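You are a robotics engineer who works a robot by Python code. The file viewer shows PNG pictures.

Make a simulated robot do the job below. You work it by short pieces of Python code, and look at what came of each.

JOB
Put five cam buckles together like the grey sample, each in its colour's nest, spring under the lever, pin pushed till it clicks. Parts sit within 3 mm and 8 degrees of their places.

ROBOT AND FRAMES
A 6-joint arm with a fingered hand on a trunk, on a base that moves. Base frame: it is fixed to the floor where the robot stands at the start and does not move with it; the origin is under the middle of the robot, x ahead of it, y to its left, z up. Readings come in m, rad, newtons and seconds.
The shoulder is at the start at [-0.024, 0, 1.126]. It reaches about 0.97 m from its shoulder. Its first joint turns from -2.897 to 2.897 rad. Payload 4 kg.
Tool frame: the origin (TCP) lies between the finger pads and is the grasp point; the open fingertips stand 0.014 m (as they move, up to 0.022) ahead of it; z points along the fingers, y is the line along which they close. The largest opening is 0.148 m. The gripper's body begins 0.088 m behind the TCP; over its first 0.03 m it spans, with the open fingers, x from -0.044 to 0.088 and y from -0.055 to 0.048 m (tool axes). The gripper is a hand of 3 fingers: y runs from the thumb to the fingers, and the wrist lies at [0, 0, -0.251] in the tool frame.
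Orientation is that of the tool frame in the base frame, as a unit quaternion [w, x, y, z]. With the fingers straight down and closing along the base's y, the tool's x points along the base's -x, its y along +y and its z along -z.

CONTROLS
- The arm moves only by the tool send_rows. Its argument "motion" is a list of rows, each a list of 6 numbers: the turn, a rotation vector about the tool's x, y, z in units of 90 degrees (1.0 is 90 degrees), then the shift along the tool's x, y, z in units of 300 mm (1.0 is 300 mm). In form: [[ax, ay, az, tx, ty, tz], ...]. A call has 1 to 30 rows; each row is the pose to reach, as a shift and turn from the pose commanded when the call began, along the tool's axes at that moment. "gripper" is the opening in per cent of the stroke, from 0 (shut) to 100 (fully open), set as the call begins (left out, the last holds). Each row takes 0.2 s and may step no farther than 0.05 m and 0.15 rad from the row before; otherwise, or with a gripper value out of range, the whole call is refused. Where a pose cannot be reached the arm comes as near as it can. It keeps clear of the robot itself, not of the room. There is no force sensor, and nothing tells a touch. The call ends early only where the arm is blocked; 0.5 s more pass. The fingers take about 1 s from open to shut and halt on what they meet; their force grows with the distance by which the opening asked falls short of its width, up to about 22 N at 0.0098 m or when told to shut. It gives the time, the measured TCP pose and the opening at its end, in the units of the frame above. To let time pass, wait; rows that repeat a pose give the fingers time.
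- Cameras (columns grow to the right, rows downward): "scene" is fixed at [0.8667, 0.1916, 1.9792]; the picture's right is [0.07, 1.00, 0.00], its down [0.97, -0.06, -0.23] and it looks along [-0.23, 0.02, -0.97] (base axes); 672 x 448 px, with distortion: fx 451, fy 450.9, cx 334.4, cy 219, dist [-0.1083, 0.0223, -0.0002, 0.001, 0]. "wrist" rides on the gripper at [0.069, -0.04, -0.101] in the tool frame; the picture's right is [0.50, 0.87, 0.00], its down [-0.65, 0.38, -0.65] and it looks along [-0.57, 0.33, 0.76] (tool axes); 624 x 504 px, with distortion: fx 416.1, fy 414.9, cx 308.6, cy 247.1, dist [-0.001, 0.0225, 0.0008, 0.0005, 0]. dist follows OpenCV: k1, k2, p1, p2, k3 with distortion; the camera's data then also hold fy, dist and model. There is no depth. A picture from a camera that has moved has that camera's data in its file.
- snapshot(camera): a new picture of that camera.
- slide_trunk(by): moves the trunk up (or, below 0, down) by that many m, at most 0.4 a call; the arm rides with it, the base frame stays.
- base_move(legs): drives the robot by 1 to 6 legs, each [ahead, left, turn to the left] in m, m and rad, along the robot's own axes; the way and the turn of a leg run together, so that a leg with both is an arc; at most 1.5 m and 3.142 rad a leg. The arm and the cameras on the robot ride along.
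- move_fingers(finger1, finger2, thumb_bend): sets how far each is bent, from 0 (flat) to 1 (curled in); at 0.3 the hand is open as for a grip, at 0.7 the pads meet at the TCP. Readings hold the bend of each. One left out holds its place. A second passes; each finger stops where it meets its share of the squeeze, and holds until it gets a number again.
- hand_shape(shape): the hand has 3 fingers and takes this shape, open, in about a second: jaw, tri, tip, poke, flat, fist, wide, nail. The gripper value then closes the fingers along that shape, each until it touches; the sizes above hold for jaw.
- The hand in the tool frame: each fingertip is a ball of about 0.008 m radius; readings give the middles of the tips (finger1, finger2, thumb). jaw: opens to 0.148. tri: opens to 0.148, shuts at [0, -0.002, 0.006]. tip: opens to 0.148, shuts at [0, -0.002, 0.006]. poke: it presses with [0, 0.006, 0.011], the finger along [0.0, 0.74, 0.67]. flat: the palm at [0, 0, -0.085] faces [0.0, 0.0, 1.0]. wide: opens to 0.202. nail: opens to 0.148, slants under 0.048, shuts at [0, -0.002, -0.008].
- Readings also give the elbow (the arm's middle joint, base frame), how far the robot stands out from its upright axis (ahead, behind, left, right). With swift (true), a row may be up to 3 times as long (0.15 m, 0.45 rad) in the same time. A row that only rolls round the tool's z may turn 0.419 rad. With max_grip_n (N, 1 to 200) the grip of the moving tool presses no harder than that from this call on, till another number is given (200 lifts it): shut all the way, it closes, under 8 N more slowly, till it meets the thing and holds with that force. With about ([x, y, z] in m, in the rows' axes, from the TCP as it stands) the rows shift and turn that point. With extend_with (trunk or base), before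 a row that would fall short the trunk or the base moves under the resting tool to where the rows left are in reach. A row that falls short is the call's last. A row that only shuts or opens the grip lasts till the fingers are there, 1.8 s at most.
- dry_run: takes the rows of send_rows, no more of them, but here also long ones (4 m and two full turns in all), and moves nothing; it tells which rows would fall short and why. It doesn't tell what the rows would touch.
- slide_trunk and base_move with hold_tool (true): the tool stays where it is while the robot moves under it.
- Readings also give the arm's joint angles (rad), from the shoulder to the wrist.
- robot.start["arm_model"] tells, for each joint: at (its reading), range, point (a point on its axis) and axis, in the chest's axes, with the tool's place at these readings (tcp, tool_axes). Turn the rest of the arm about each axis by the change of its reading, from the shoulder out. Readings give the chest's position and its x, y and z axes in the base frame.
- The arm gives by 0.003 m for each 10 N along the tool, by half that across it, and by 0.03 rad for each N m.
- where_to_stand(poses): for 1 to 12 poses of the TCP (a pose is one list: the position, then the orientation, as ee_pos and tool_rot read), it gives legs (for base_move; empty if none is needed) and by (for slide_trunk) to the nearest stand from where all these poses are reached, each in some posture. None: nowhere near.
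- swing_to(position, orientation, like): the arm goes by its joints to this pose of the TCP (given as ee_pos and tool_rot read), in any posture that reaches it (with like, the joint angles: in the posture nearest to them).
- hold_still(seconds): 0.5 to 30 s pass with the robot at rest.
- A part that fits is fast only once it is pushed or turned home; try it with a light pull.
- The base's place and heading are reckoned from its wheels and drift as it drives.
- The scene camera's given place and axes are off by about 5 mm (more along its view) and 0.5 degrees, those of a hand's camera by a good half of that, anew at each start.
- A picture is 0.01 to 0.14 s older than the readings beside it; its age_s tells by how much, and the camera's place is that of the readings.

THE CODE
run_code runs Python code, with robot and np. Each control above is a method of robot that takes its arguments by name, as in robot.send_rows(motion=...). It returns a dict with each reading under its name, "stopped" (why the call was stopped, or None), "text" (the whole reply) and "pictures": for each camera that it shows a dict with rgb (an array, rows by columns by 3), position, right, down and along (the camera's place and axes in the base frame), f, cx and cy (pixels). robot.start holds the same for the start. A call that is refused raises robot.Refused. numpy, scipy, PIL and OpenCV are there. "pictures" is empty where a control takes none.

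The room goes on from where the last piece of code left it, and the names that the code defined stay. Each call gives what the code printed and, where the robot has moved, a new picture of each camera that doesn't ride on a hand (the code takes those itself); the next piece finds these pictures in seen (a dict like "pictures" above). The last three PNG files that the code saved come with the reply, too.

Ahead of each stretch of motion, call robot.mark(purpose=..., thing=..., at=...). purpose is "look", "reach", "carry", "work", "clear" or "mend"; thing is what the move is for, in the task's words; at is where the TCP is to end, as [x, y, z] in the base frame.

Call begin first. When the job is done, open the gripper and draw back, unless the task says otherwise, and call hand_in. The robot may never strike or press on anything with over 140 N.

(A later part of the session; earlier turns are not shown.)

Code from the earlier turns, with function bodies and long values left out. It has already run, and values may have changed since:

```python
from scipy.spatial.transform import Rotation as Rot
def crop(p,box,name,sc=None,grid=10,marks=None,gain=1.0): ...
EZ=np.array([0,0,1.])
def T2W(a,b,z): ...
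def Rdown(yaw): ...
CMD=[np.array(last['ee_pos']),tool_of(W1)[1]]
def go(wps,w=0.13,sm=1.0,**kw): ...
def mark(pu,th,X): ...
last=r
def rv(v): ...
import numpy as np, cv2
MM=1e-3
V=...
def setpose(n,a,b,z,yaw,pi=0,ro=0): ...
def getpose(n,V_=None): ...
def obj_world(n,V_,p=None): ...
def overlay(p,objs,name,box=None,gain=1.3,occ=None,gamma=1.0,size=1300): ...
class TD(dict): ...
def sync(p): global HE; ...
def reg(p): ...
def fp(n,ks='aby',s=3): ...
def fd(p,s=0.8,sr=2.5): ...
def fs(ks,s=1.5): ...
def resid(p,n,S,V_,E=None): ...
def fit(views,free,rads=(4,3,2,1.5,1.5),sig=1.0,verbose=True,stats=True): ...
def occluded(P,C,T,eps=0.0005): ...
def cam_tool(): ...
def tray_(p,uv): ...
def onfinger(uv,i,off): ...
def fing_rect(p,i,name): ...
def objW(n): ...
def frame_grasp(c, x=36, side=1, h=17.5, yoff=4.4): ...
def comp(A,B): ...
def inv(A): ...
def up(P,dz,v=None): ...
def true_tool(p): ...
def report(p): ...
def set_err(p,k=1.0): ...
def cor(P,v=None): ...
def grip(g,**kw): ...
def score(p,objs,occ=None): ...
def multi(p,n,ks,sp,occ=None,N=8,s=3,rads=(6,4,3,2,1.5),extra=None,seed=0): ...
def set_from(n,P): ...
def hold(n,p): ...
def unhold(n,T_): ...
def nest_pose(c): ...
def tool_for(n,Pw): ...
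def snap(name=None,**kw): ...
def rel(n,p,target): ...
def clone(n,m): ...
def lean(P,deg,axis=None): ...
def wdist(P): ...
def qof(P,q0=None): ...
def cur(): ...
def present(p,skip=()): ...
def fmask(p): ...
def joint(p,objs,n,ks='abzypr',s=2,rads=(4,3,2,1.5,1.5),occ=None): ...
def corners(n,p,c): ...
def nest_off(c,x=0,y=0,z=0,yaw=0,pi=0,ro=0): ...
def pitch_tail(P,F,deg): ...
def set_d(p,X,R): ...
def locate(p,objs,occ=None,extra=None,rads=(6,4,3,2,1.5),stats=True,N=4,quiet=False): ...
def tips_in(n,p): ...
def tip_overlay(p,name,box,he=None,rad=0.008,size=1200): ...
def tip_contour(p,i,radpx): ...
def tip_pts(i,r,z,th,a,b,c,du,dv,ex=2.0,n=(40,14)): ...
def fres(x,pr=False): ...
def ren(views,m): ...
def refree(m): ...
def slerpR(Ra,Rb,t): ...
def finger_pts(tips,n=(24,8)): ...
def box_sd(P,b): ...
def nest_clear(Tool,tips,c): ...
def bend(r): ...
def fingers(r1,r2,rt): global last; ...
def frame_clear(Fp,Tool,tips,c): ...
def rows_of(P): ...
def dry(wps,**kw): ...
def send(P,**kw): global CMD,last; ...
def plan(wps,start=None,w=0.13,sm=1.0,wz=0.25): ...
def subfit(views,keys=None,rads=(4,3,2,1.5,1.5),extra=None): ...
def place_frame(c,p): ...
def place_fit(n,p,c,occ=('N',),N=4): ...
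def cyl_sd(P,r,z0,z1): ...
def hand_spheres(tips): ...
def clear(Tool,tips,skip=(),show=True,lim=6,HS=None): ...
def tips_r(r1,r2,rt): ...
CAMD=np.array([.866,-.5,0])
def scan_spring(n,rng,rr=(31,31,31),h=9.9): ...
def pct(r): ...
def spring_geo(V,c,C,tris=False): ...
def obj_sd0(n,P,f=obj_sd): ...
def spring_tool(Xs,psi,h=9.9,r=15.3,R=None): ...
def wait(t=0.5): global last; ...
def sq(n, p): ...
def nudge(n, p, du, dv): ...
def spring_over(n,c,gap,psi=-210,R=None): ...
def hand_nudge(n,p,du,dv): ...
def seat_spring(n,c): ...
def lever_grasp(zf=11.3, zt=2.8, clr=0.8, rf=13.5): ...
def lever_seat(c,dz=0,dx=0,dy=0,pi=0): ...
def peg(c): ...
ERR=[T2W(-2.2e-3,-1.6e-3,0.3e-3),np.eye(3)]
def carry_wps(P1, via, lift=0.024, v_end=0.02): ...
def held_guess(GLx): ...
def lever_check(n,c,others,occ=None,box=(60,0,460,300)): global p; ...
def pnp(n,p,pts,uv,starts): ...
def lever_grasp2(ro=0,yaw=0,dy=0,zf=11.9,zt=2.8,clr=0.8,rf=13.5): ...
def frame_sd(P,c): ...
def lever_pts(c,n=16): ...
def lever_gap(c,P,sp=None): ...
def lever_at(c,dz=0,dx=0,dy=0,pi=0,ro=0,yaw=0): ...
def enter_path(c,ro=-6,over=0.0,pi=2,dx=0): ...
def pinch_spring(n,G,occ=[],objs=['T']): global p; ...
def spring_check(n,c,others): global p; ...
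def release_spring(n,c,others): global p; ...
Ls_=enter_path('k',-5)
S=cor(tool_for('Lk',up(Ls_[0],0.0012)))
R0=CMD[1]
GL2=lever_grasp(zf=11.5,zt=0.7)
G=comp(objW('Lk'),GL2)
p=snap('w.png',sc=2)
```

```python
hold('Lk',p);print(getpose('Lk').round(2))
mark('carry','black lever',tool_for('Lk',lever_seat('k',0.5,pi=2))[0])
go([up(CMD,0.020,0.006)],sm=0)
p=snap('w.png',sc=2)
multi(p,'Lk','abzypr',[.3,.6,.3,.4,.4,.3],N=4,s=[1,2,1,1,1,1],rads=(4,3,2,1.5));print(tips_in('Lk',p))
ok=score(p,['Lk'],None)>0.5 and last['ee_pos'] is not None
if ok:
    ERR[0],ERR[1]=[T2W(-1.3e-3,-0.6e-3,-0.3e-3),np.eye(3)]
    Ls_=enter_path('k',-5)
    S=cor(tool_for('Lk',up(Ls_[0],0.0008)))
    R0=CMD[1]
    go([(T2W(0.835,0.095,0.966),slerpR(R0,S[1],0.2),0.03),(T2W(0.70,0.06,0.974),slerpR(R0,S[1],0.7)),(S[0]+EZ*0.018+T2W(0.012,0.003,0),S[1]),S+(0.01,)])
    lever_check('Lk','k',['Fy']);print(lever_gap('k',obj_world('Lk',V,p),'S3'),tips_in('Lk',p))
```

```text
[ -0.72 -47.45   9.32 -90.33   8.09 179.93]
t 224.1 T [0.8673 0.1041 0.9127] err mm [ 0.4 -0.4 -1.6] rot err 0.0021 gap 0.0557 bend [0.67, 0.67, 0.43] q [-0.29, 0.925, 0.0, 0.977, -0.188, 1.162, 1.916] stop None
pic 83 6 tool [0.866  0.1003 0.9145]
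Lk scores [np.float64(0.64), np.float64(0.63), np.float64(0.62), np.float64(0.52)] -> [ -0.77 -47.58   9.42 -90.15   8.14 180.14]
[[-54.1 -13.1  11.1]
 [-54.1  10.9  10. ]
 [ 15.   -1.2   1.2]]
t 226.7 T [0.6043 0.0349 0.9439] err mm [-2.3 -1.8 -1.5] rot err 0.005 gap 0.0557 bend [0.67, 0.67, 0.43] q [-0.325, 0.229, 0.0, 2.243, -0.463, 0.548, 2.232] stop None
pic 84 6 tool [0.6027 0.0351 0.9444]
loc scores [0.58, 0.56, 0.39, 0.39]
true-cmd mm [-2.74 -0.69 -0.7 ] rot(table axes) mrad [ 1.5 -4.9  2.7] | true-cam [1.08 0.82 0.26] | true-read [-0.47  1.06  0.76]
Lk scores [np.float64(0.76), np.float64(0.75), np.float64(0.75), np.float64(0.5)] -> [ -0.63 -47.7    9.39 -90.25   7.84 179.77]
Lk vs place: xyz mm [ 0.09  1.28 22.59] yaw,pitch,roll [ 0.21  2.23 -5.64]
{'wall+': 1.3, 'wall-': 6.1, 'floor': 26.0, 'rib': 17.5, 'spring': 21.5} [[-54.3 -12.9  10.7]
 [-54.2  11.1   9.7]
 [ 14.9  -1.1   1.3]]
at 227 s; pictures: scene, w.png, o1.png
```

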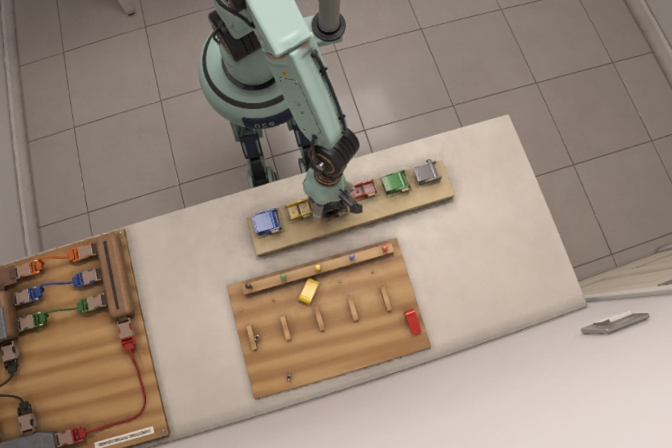

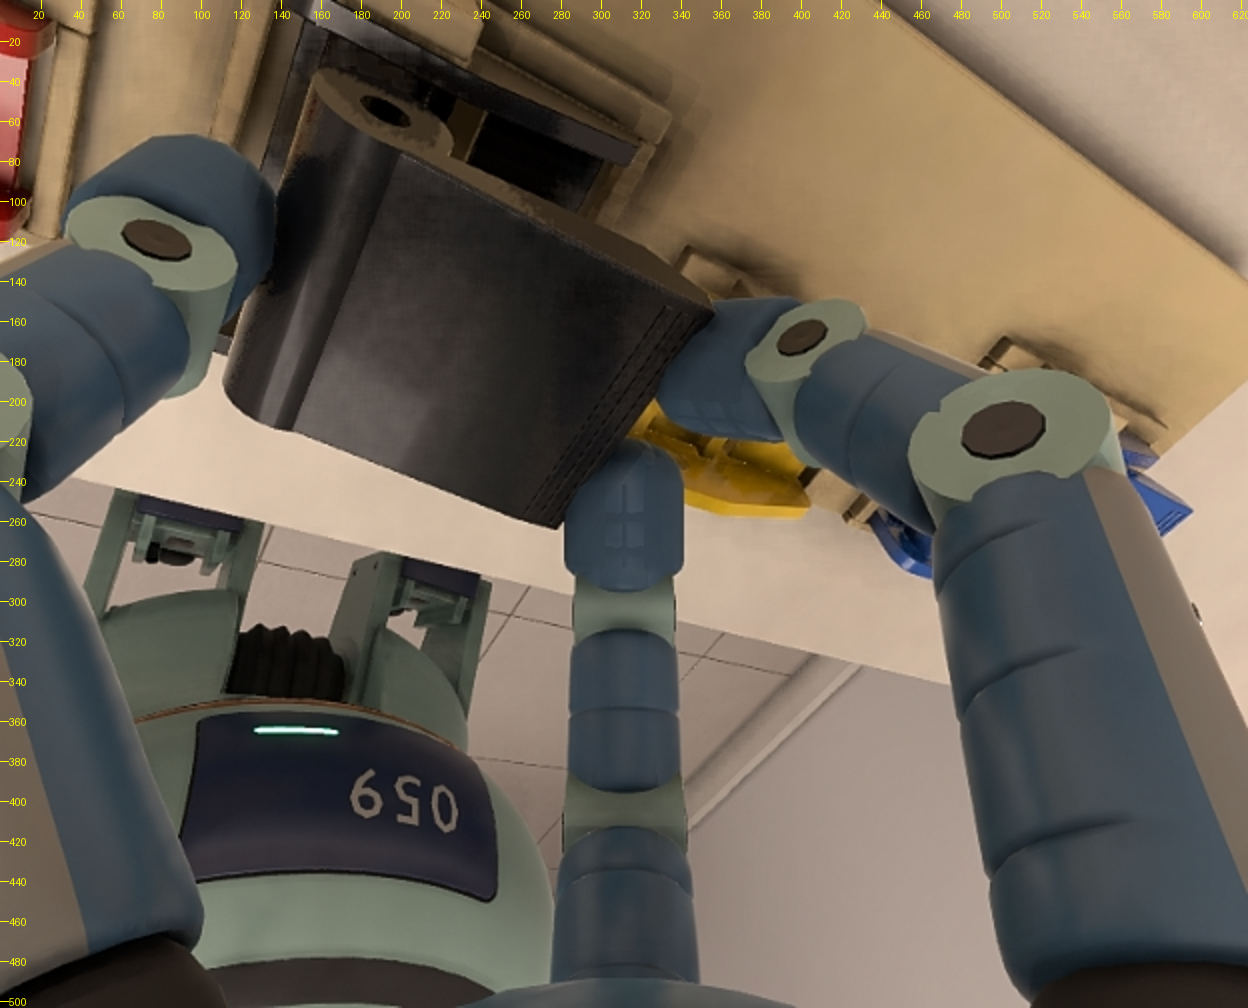

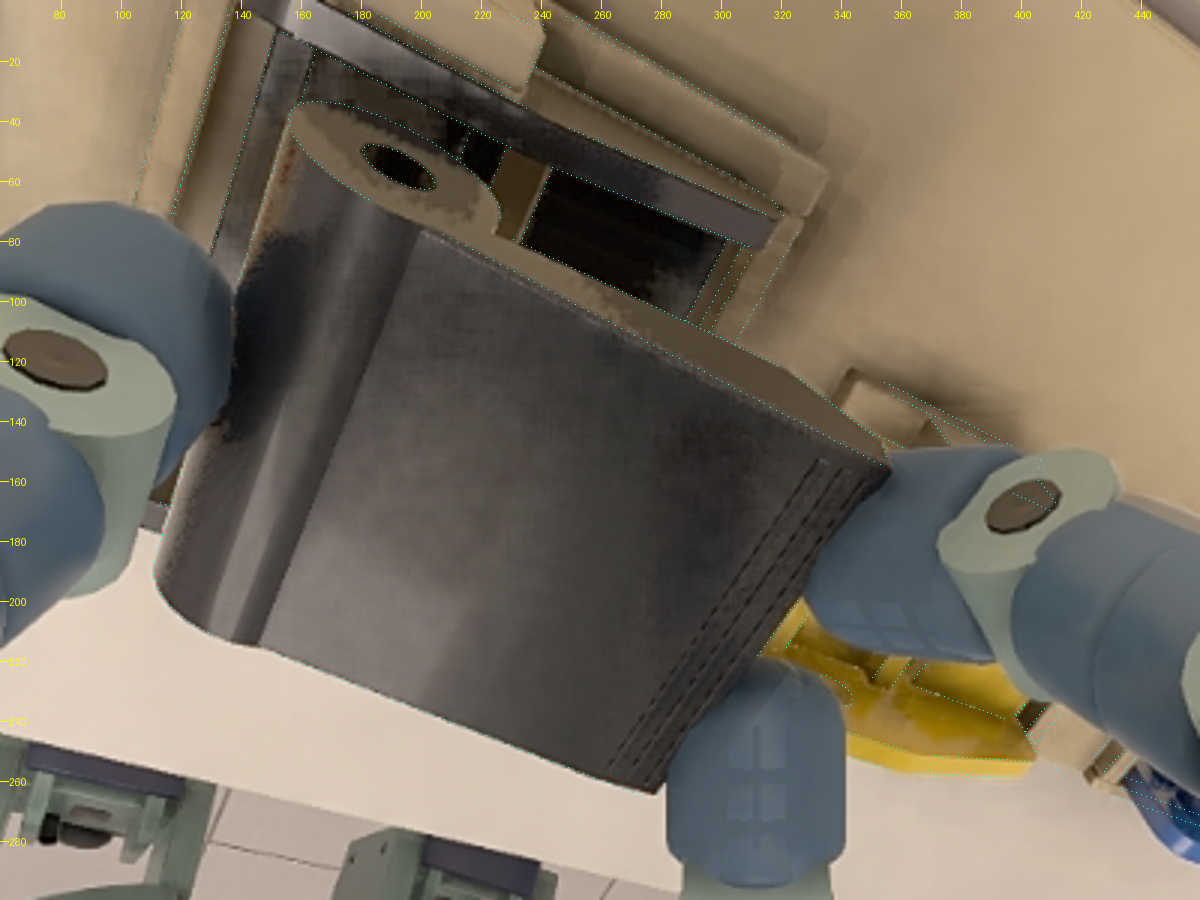

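```python
def blend_err(p,mean=(-1.5,-0.7,-0.5),k=0.5):
    set_err(p,1.0);ERR[0]=k*ERR[0]+(1-k)*T2W(*(np.array(mean)*MM));ERR[1]=rv(Rot.from_matrix(ERR[1]).as_rotvec()*k)
blend_err(p)
Ls_=enter_path('k',-5,over=0.25)
go([cor(tool_for('Lk',L),0.002) for L in Ls_],sm=0,w=0.04)
lever_check('Lk','k',['Fy']);print(lever_gap('k',obj_world('Lk',V,p),'S3'),tips_in('Lk',p))
```

```text
t 228.8 T [0.6069 0.0357 0.9309] err mm [-1.8 -0.8 -1.1] rot err 0.0062 gap 0.0557 bend [0.67, 0.67, 0.43] q [-0.302, 0.3, 0.0, 2.161, -0.349, 0.63, 2.105] stop None
pic 85 6 tool [0.6077 0.0348 0.9319]
loc scores [0.64, 0.64, 0.63, 0.56]
true-cmd mm [-1.41 -1.01  0.6 ] rot(table axes) mrad [ 5.4 -3.4 -0.4] | true-cam [-0.47  0.72  0.68] | true-read [ 0.34 -0.19  1.71]
Lk scores [np.float64(0.65), np.float64(0.58), np.float64(0.57), np.float64(0.57)] -> [ -0.49 -47.74   9.08 -90.18   7.95 179.55]
Lk vs place: xyz mm [-0.16 -0.93 11.2 ] yaw,pitch,roll [-0.17  1.62 -0.29]
{'wall+': 1.5, 'wall-': -0.4, 'floor': 18.6, 'rib': 8.9, 'spring': 12.5} [[-54.3 -12.9  10.5]
 [-54.3  11.1   9.6]
 [ 14.8  -0.9   0.9]]
at 229 s; pictures: scene, w.png, o1.png
```

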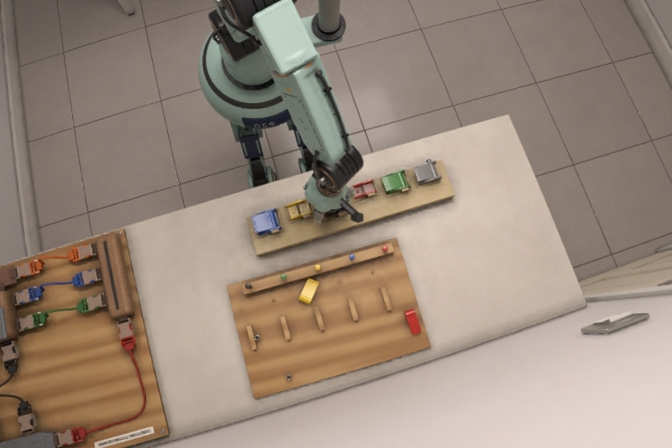

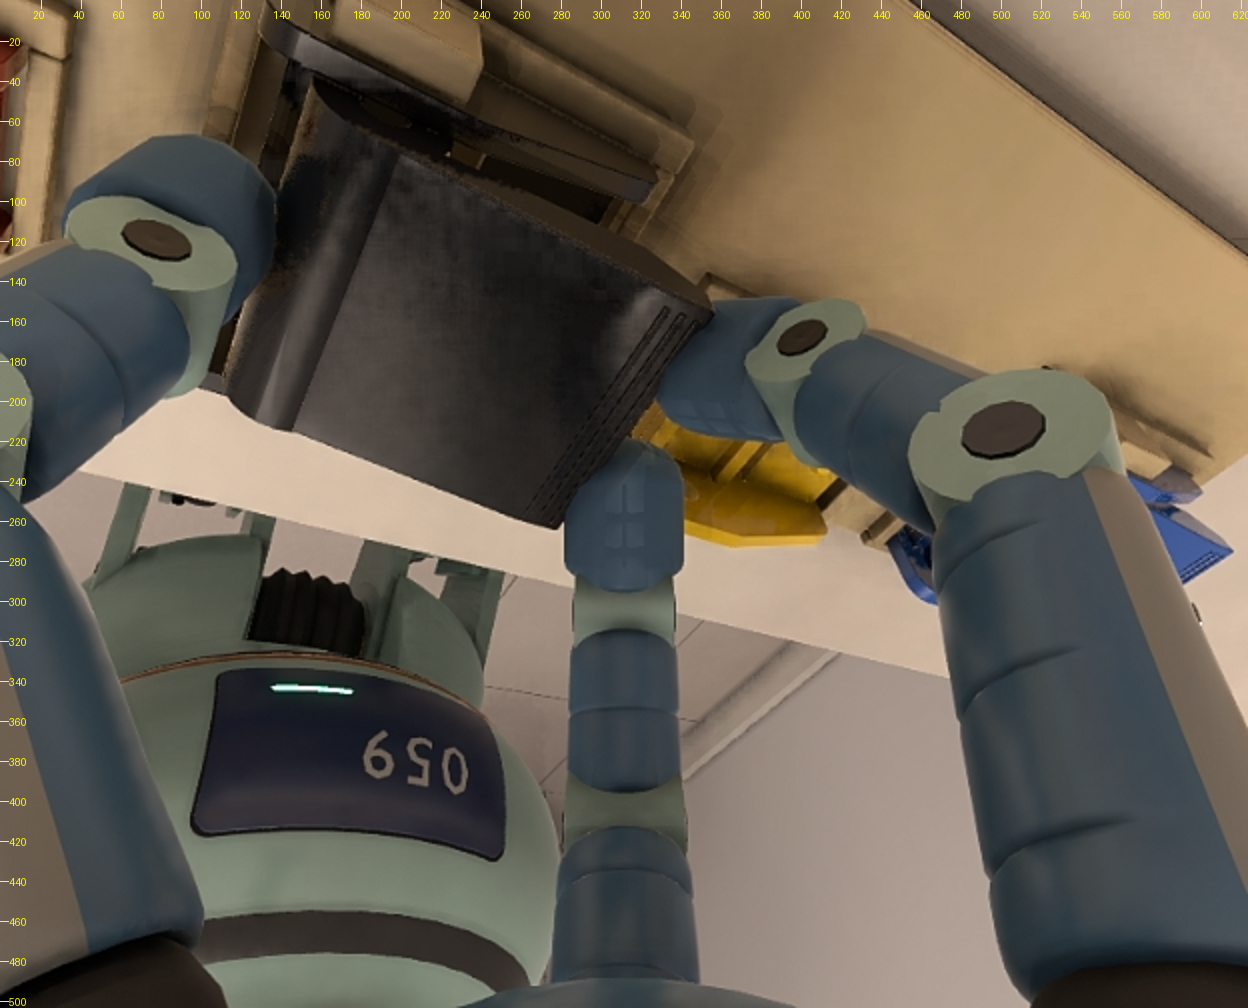

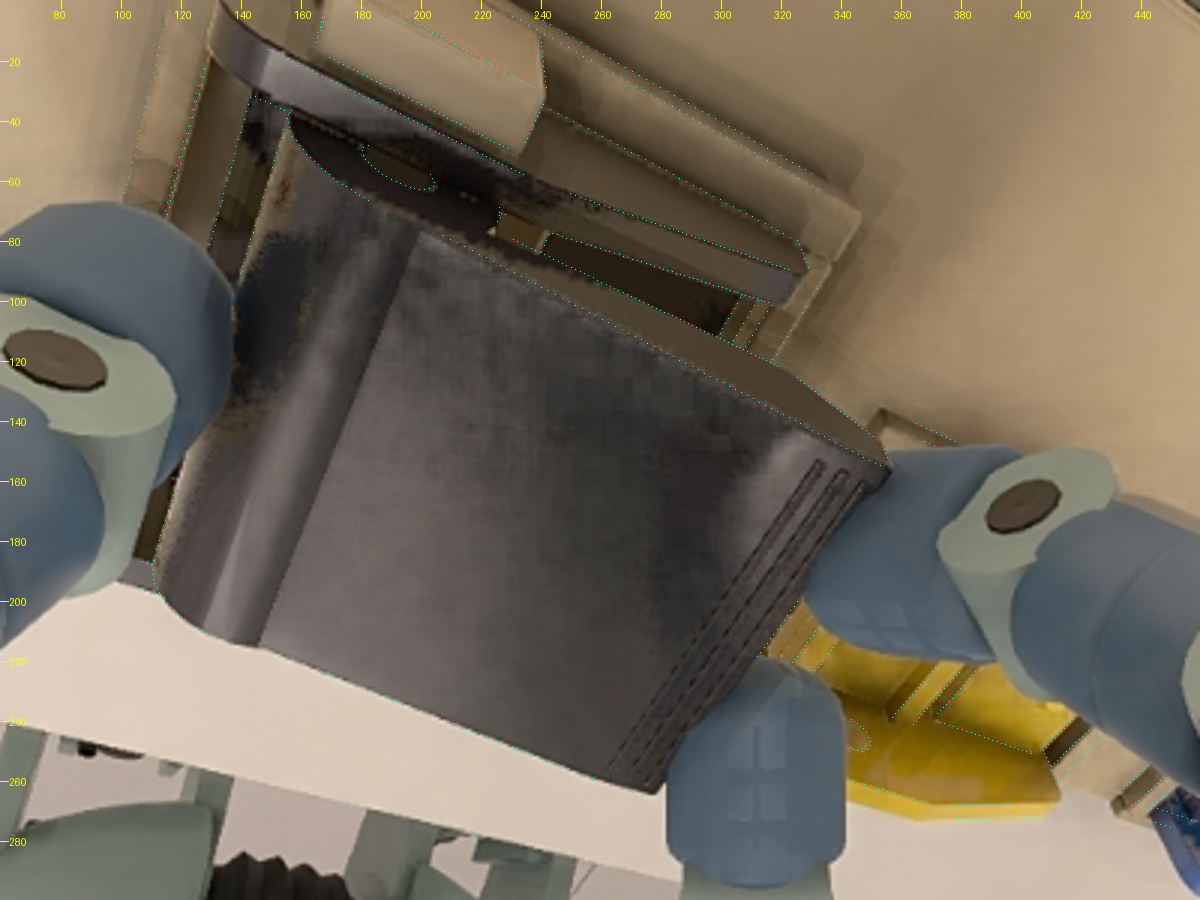

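```python
blend_err(p,k=0.7)
G=tool_for('Lk',lever_at('k',0.6,-0.2,0,1))
clear(G,np.array(last['fingertips']));clear(G,tips_r(22,22,66.5))
go([cor(tool_for('Lk',lever_at('k',8,-0.2,0,1.5)),0.002),cor(G,0.0025)],sm=0)
lever_check('Lk','k',['Fy']);print(lever_gap('k',obj_world('Lk',V,p),'S3'),tips_in('Lk',p))
```

```text
[(0.8, 'Fk', 'th'), (3.2, 'N', 'th')]
[(2.6, 'Fk', 'th'), (2.9, 'Fy', 'f2'), (3.0, 'N', 'th')]
t 230.3 T [0.607  0.0352 0.9203] err mm [-0.9 -1.1 -0.9] rot err 0.0044 gap 0.0557 bend [0.67, 0.67, 0.43] q [-0.291, 0.323, 0.0, 2.166, -0.34, 0.6, 2.093] stop None
pic 86 6 tool [0.6058 0.0348 0.9224]
loc scores [0.67, 0.67, 0.67, 0.67]
true-cmd mm [-1.75 -1.    0.31] rot(table axes) mrad [ 5.5  0.1 -4.5] | true-cam [ 0.34  0.39 -0.82] | true-read [-0.86  0.05  1.26]
Lk scores [np.float64(0.72), np.float64(0.71), np.float64(0.68), np.float64(0.6)] -> [ -0.4  -47.78   9.26 -90.03   7.92 179.97]
Lk vs place: xyz mm [-0.24  0.07  0.54] yaw,pitch,roll [-0.39  0.93  0.54]
{'wall+': 0.4, 'wall-': 0.6, 'floor': 11.3, 'rib': 0.4, 'spring': 1.6} [[-54.3 -12.9  10.7]
 [-54.4  11.1   9.7]
 [ 14.8  -0.8   1.1]]
at 230 s; pictures: scene, w.png, o1.png
```

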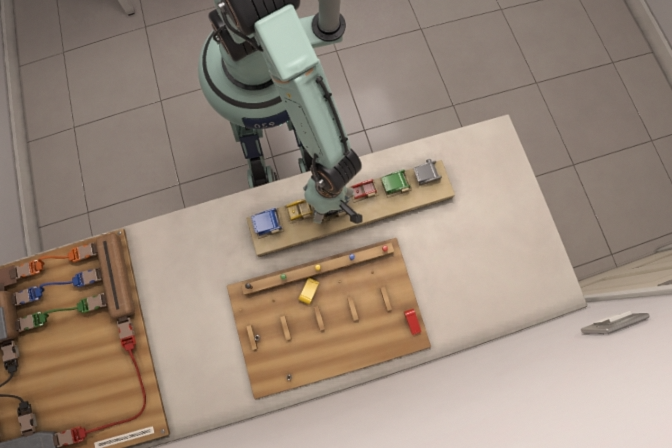

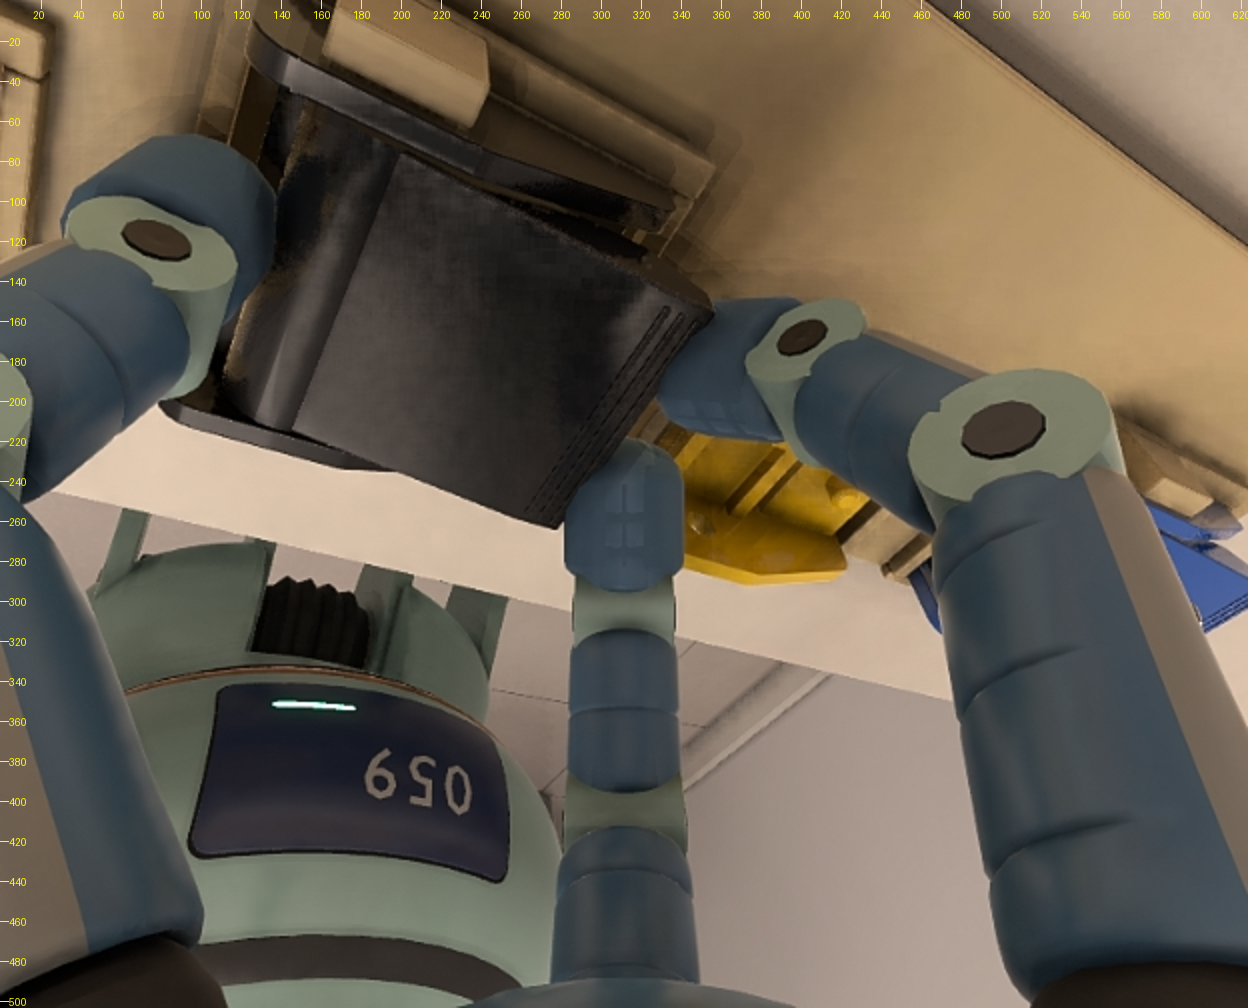

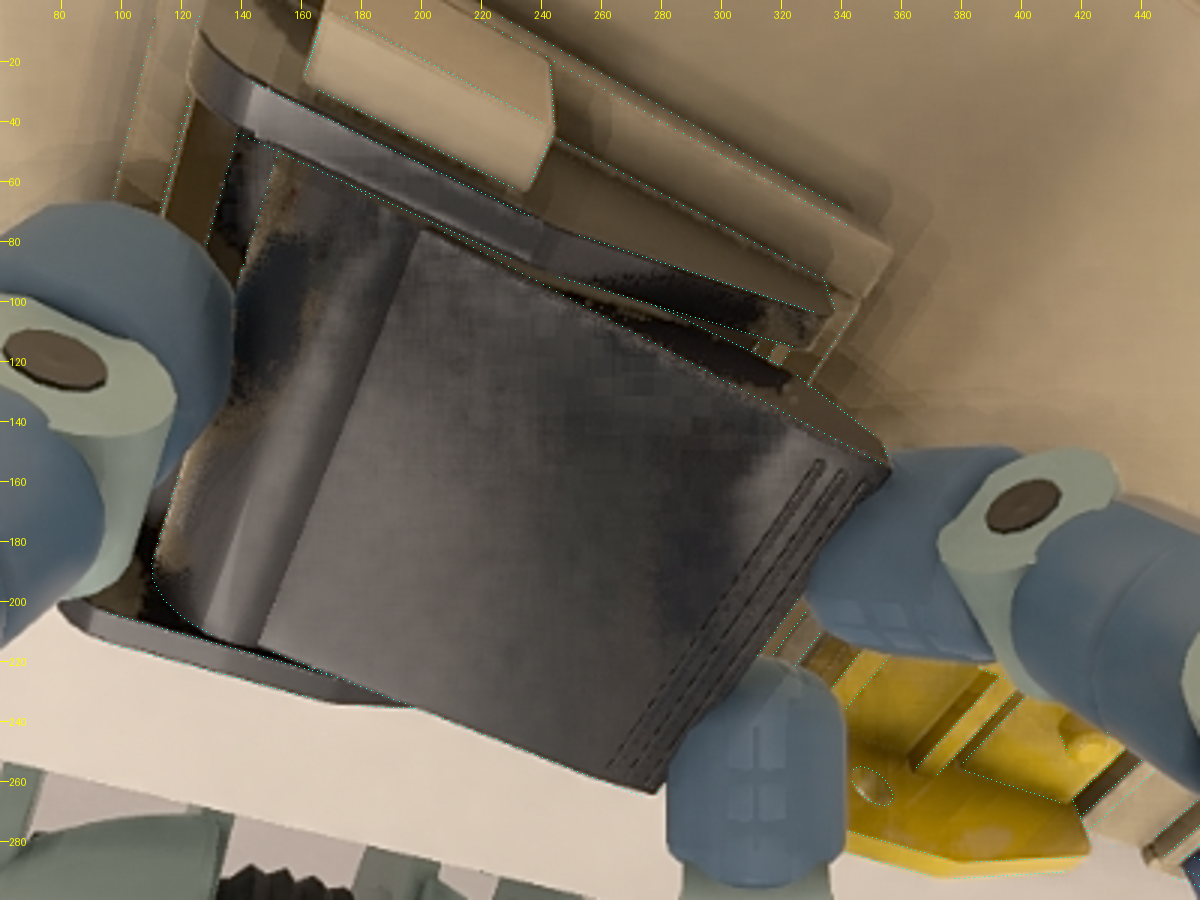

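```python
def release_lever(n,c,others,rf=21.5,rt=63.5,R1=None):
    global p
    Trel=true_tool(p)
    mark('clear',{'b':'blue','y':'yellow','k':'black','r':'red','g':'green'}[c]+' lever',CMD[0]+EZ*0.03)
    fingers(rf,rf,rt)
    unhold(n,Trel)
    go([up(CMD,0.012,0.004),(CMD[0]+EZ*0.032,CMD[1] if R1 is None else R1,0.012)],sm=0,max_grip_n=30)
    p=snap('w.png',sc=2)
    locate(p,['F'+c,'N']+others,[n],stats=False)
    multi(p,'F'+c,'aby',[0.4,0.5,0.5],occ=[n,'N'],N=5,s=1.0,rads=(3,2,1.5))
    multi(p,n,'abzyp',[.3,.5,.3,.5,1],occ=['F'+c],N=5,s=1.5,rads=(4,3,2,1.5))
    rel(n,p,lever_seat(c,0));rel('F'+c,p,nest_pose(c))
    overlay(p,['F'+c,n,'N'],'o1.png',box=(90,0,400,280),gamma=0.6,gain=1.1)
release_lever('Lk','k',['Fy'])
scan_spring('S1',range(-132,-107,3),rr=(19,31,19),h=10.7)
scan_spring('S1',range(40,80,5),rr=(19,31,19),h=10.7)
scan_spring('S1',range(-320,-280,5),rr=(19,31,19),h=10.7)
```

```text
t 231.5 T [0.607  0.0351 0.9201] err mm [-0.9 -1.2 -1.1] rot err 0.0044 gap 0.0651 bend [0.62, 0.62, 0.41] q [-0.293, 0.323, 0.0, 2.166, -0.342, 0.6, 2.096] stop None
[[19.0, 11.7, 5.5], [-19.3, 11.8, 5.5], [0.4, -66.1, 5.8]]
t 232.9 T [0.6064 0.0358 0.9517] err mm [-1.6 -0.4 -1.5] rot err 0.0044 gap 0.0627 bend [0.62, 0.62, 0.42] q [-0.295, 0.251, 0.0, 2.152, -0.305, 0.682, 2.053] stop None
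pic 87 6 tool [0.6055 0.0358 0.9533]
loc scores [0.68, 0.68, 0.56, 0.56]
true-cmd mm [-2.17 -0.96  0.39] rot(table axes) mrad [ 4.  -1.2 -4.8] | true-cam [ 0.26 -0.55  0.39] | true-read [-0.61 -0.57  1.94]
Fk scores [np.float64(0.85), np.float64(0.8), np.float64(0.79), np.float64(0.74), np.float64(0.52)] -> [605.37  68.32 891.52  90.87   0.     0.  ]
Lk scores [np.float64(0.8), np.float64(0.79), np.float64(0.77), np.float64(0.77), np.float64(0.72)] -> [605.06  81.66 904.76  90.35  -0.28   0.54]
Lk vs place: xyz mm [0.35 0.1  0.24] yaw,pitch,roll [-0.51 -0.28  0.54]
Fk vs place: xyz mm [ 0.22 -0.49  0.  ] yaw,pitch,roll [0.53 0.   0.  ]
S1 [(-132, -2.1, 'T', 'f1'), (-129, -1.6, 'T', 'f1'), (-126, -0.7, 'T', 'f1'), (-123, -0.2, 'T', 'f1'), (-120, 0.8, 'T', 'th'), (-117, -0.3, 'T', 'th'), (-114, -0.7, 'T', 'th'), (-111, -1.5, 'T', 'th'), (-108, -2.3, 'T', 'th')]
S1 [(40, -5.5, 'T', 'th'), (45, -5.3, 'T', 'th'), (50, -5.1, 'T', 'th'), (55, -4.5, 'T', 'th'), (60, -4.4, 'T', 'f1'), (65, -5.4, 'T', 'f1'), (70, -4.9, 'T', 'f1'), (75, -4.9, 'T', 'f1')]
S1 [(-320, -5.5, 'T', 'th'), (-315, -5.3, 'T', 'th'), (-310, -5.1, 'T', 'th'), (-305, -4.5, 'T', 'th'), (-300, -4.4, 'T', 'f1'), (-295, -5.4, 'T', 'f1'), (-290, -4.9, 'T', 'f1'), (-285, -4.9, 'T', 'f1')]
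at 233 s; pictures: scene, w.png, o1.png
```

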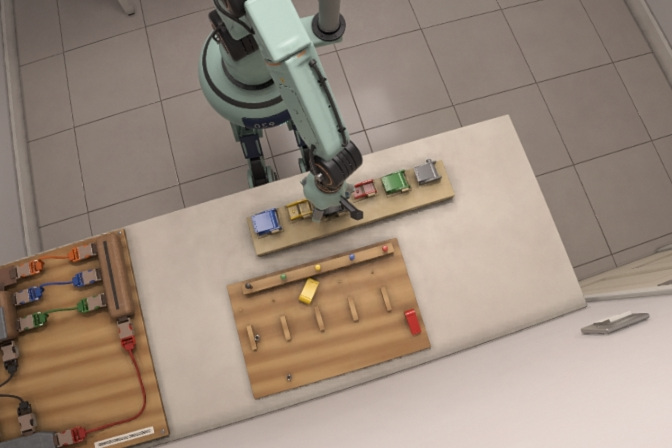

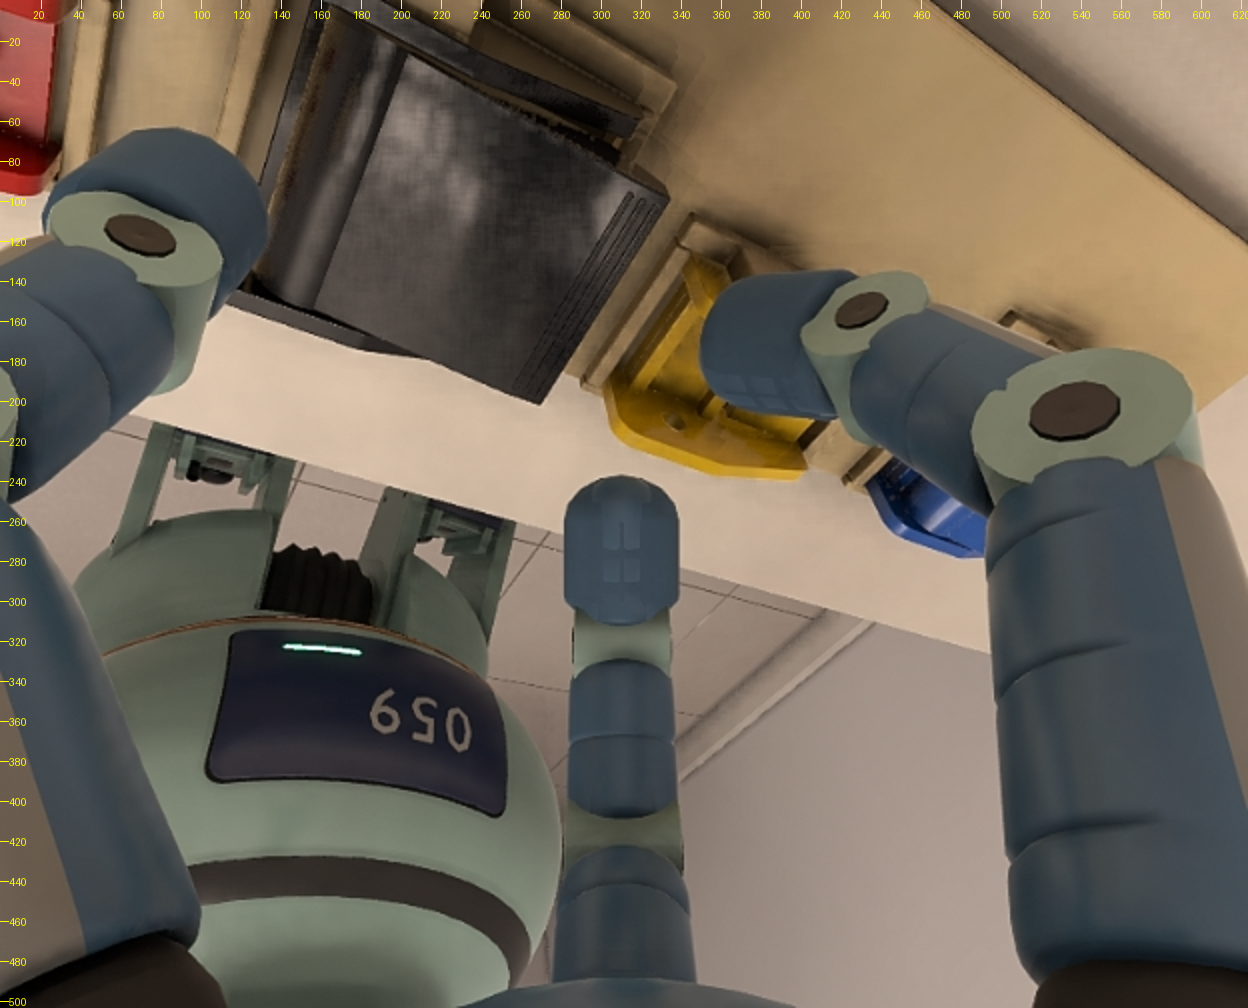

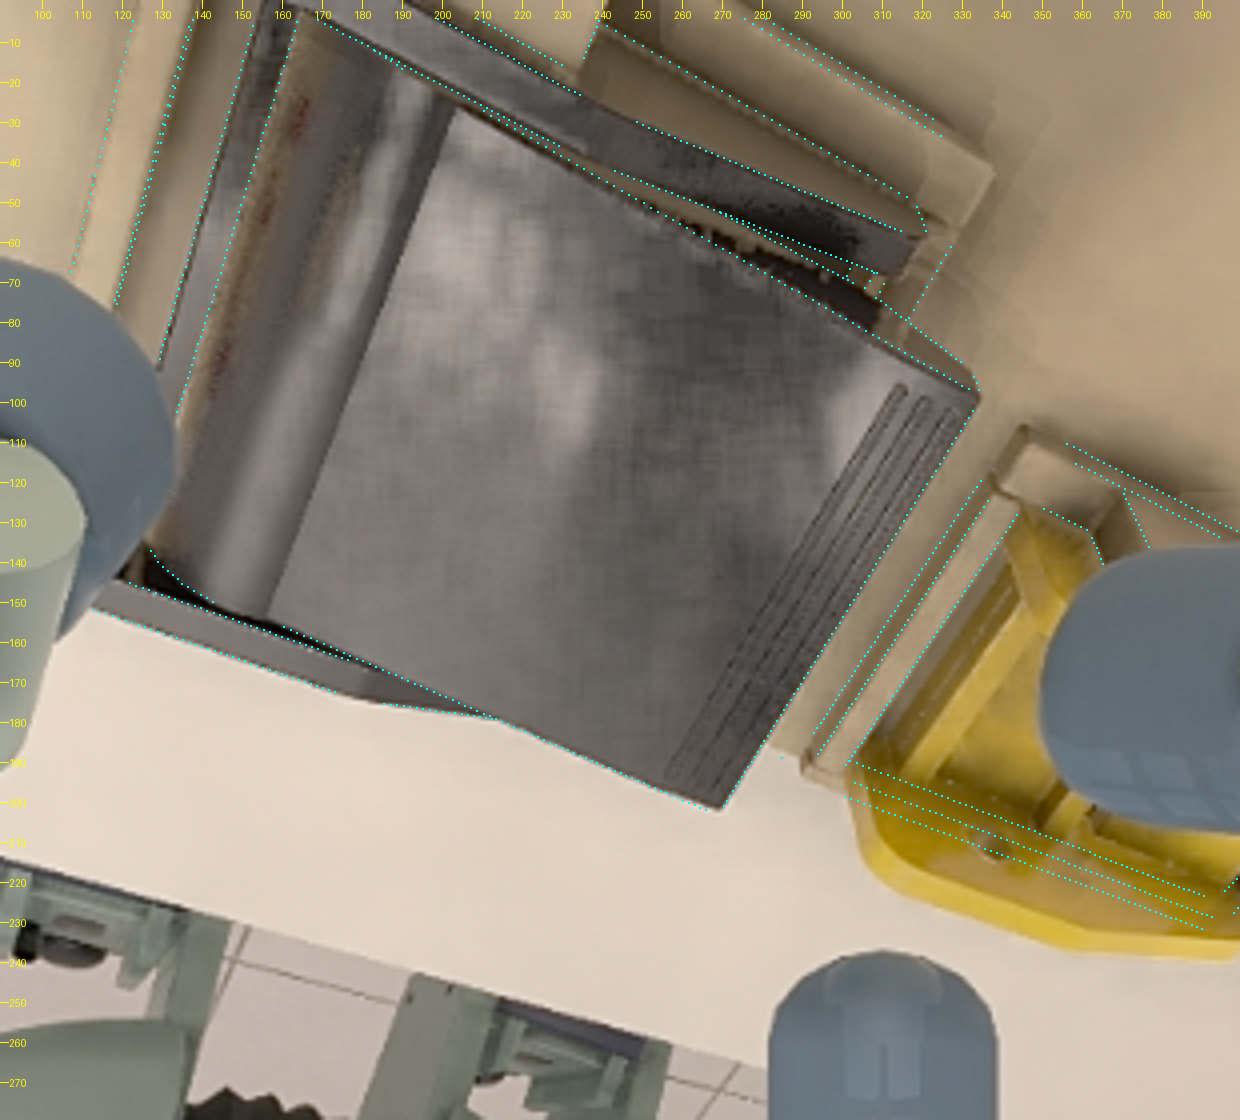

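```python
Xs=objW('S1')[0];print(getpose('S1'))
Tt_=objW('T');print((Xs-Tt_[0])@Tt_[1]/MM,V['bx'],V['bw'],getpose('T'))
def spring_tool2(Xs,psi,h,lat,along=0):
    R=Rdown(psi);return Xs+EZ*h*MM-R@(CAMD*lat+np.cross(EZ,CAMD)*along+[0,0,6])*MM,R
for psi in (-120.5,-119):
  for lat in (7.65,5.5,4.5,3.5,2.5):
    T_=spring_tool2(Xs,psi,11.0,lat)
    o=[clear(T_,tips_r(r_,31,r_),('S1',),False) for r_ in (19,15,13.2)]
    print(psi,lat,[[(round(x[0],1),x[2]) for x in oo if x[2] in('f1','th') and x[1]=='T'] for oo in o])
```

```text
[ 865.4079 -201.0606    0.        0.        0.        0.    ]
[  43.2032 -144.9055    0.    ] 30.846398502936818 5.843616316178303 [ 719.9632 -242.4125  869.3566   89.2694    0.        0.    ]
-120.5 7.65 [[(0.1, 'th'), (0.4, 'f1')], [(-1.3, 'f1'), (-1.0, 'th')], [(-2.2, 'f1'), (-1.9, 'th')]]
-120.5 5.5 [[(1.4, 'f1'), (2.3, 'th')], [(0.3, 'th'), (0.5, 'f1')], [(-0.3, 'th'), (-0.1, 'f1')]]
-120.5 4.5 [[(1.4, 'f1'), (3.0, 'th')], [(1.3, 'th'), (1.3, 'f1')], [(0.4, 'th'), (0.6, 'f1')]]
-120.5 3.5 [[(1.4, 'f1'), (3.0, 'th')], [(1.3, 'f1'), (2.3, 'th')], [(1.2, 'f1'), (1.4, 'th')]]
-120.5 2.5 [[(1.4, 'f1'), (3.0, 'th')], [(1.3, 'f1'), (2.8, 'th')], [(1.2, 'f1'), (2.4, 'th')]]
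-119 7.65 [[(-0.4, 'th'), (0.7, 'f1')], [(-1.5, 'th'), (-1.0, 'f1')], [(-2.3, 'th'), (-1.8, 'f1')]]
-119 5.5 [[(1.4, 'f1'), (1.8, 'th')], [(-0.1, 'th'), (0.8, 'f1')], [(-0.3, 'th'), (0.2, 'f1')]]
-119 4.5 [[(1.4, 'f1'), (2.8, 'th')], [(0.9, 'th'), (1.3, 'f1')], [(0.0, 'th'), (0.9, 'f1')]]
-119 3.5 [[(1.4, 'f1'), (3.0, 'th')], [(1.3, 'f1'), (1.9, 'th')], [(1.0, 'th'), (1.2, 'f1')]]
-119 2.5 [[(1.4, 'f1'), (3.0, 'th')], [(1.3, 'f1'), (2.8, 'th')], [(1.2, 'f1'), (2.0, 'th')]]
at 233 s; pictures: none, as the robot has not moved
```

```python
ERR[0],ERR[1]=[T2W(-1.4e-3,-2.4e-3,1.2e-3),np.eye(3)]
psi=-120.5
G=spring_tool2(objW('S1')[0],psi,10.8,5.2)
mark('reach','spring',G[0])
R0=CMD[1]
go([(T2W(0.69,-0.04,0.968),slerpR(R0,G[1],0.35)),(T2W(0.80,-0.15,0.964),slerpR(R0,G[1],0.8)),cor(up(G,0.026),0.03)],w=0.14,gripper=pct(19),max_grip_n=30)
fingers(19,31,19)
p=snap('w.png',sc=2)
locate(p,['T'])
overlay(p,['T','S1','S5'],'o1.png',box=(200,60,440,260))
```

```text
t 236.0 T [ 0.8656 -0.2055  0.9105] err mm [-1.1 -1.6 -0.5] rot err 0.003 gap 0.0226 bend [0.64, 0.64, 0.64] q [0.234, 0.935, 0.0, 0.955, 0.033, 1.121, 0.239] stop None
t 236.8 T [ 0.8655 -0.2054  0.9107] err mm [-1.3 -1.6 -0.3] rot err 0.003 gap 0.0178 bend [0.64, 0.57, 0.64] q [0.234, 0.932, 0.0, 0.958, 0.033, 1.119, 0.241] stop None
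[[16.2, 8.8, 5.9], [-26.6, 16.5, 5.9], [-0.3, -19.4, 6.0]]
pic 88 6 tool [ 0.8641 -0.2073  0.9106]
88:T n117 in0.79 r0.16;
d88 0=1.09(0.39) 1=0.67(0.35) 2=0.23(0.47) 3=0.51(1.71) 4=-0.08(1.84) 5=0.20(1.39)
loc scores [0.63, 0.63, 0.63, 0.63]
true-cmd mm [-1.45 -3.04 -0.12] rot(table axes) mrad [ 1.3 -3.   0.5] | true-cam [1.21 0.4  0.23] | true-read [-0.14 -1.47  0.13]
at 237 s; pictures: scene, w.png, o1.png
```

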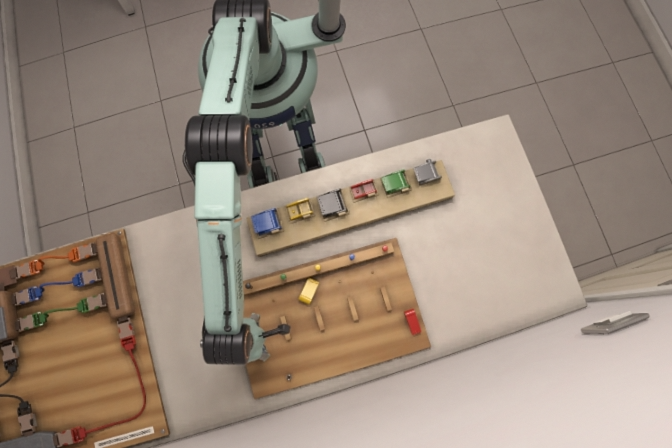

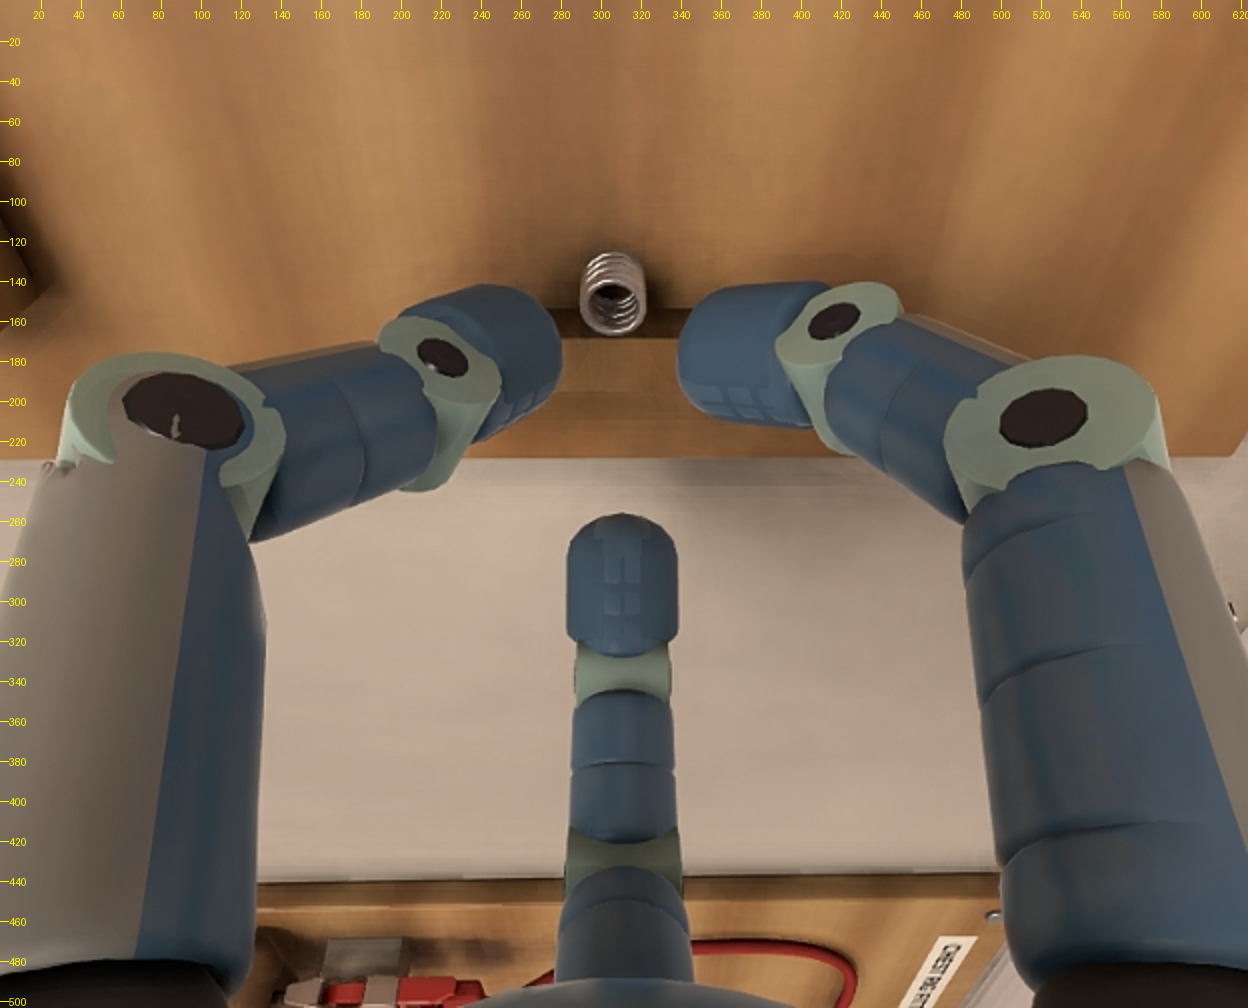

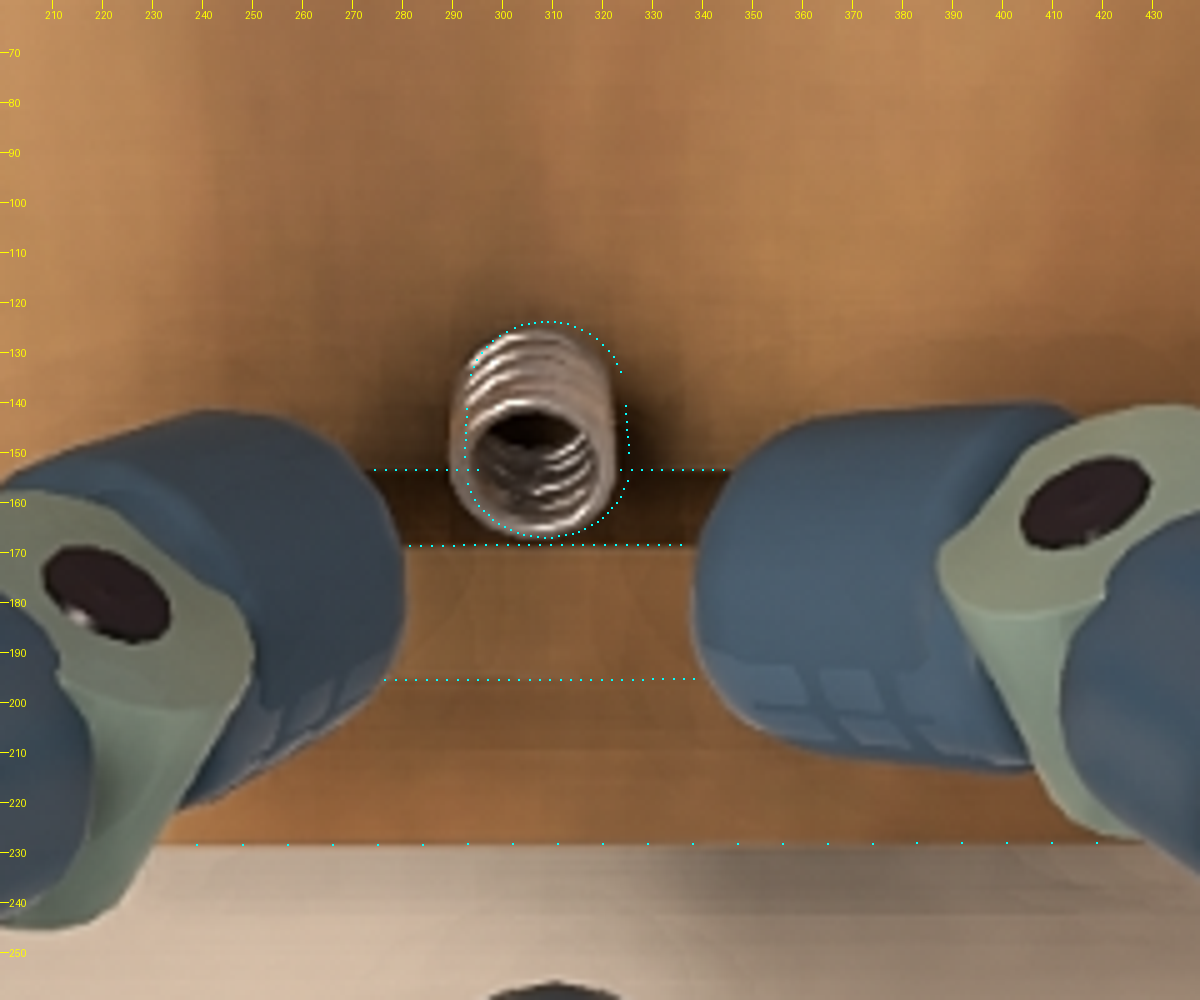

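```python
nudge('S1',p,-2.6,0.7)
blend_err(p,mean=(-1.2,-2.6,0.9),k=0.6)
G=spring_tool2(objW('S1')[0],psi,10.7,5.0)
go([cor(up(G,0.008),0.009),cor(G,0.004)],sm=0,max_grip_n=5)
fingers(11.5,None,11.5)
p=snap('w.png',sc=2)
locate(p,['T'],stats=False)
overlay(p,['T','S1'],'o1.png',box=(250,130,380,260),gamma=0.7)
```

```text
t 237.9 T [ 0.8655 -0.2057  0.8856] err mm [-0.2 -2.2 -0.2] rot err 0.0046 gap 0.0178 bend [0.64, 0.57, 0.64] q [0.234, 0.963, 0.0, 0.97, 0.033, 1.077, 0.241] stop None
t 239.2 T [ 0.8666 -0.2048  0.8859] err mm [ 0.9 -1.3  0.1] rot err 0.0046 gap 0.0098 bend [0.66, 0.57, 0.67] q [0.234, 0.963, 0.0, 0.97, 0.033, 1.077, 0.239] stop None
[[13.6, 7.9, 6.9], [-27.2, 16.4, 6.1], [0.3, -14.5, 6.0]]
pic 89 6 tool [ 0.8646 -0.2058  0.8868]
loc scores [0.56, 0.56, 0.56, 0.56]
true-cmd mm [-1.08 -3.15  0.77] rot(table axes) mrad [ 0.7 -4.4  0.7] | true-cam [ 0.03 -0.8  -0.26] | true-read [-1.97 -1.82  0.64]
at 239 s; pictures: scene, w.png, o1.png
```

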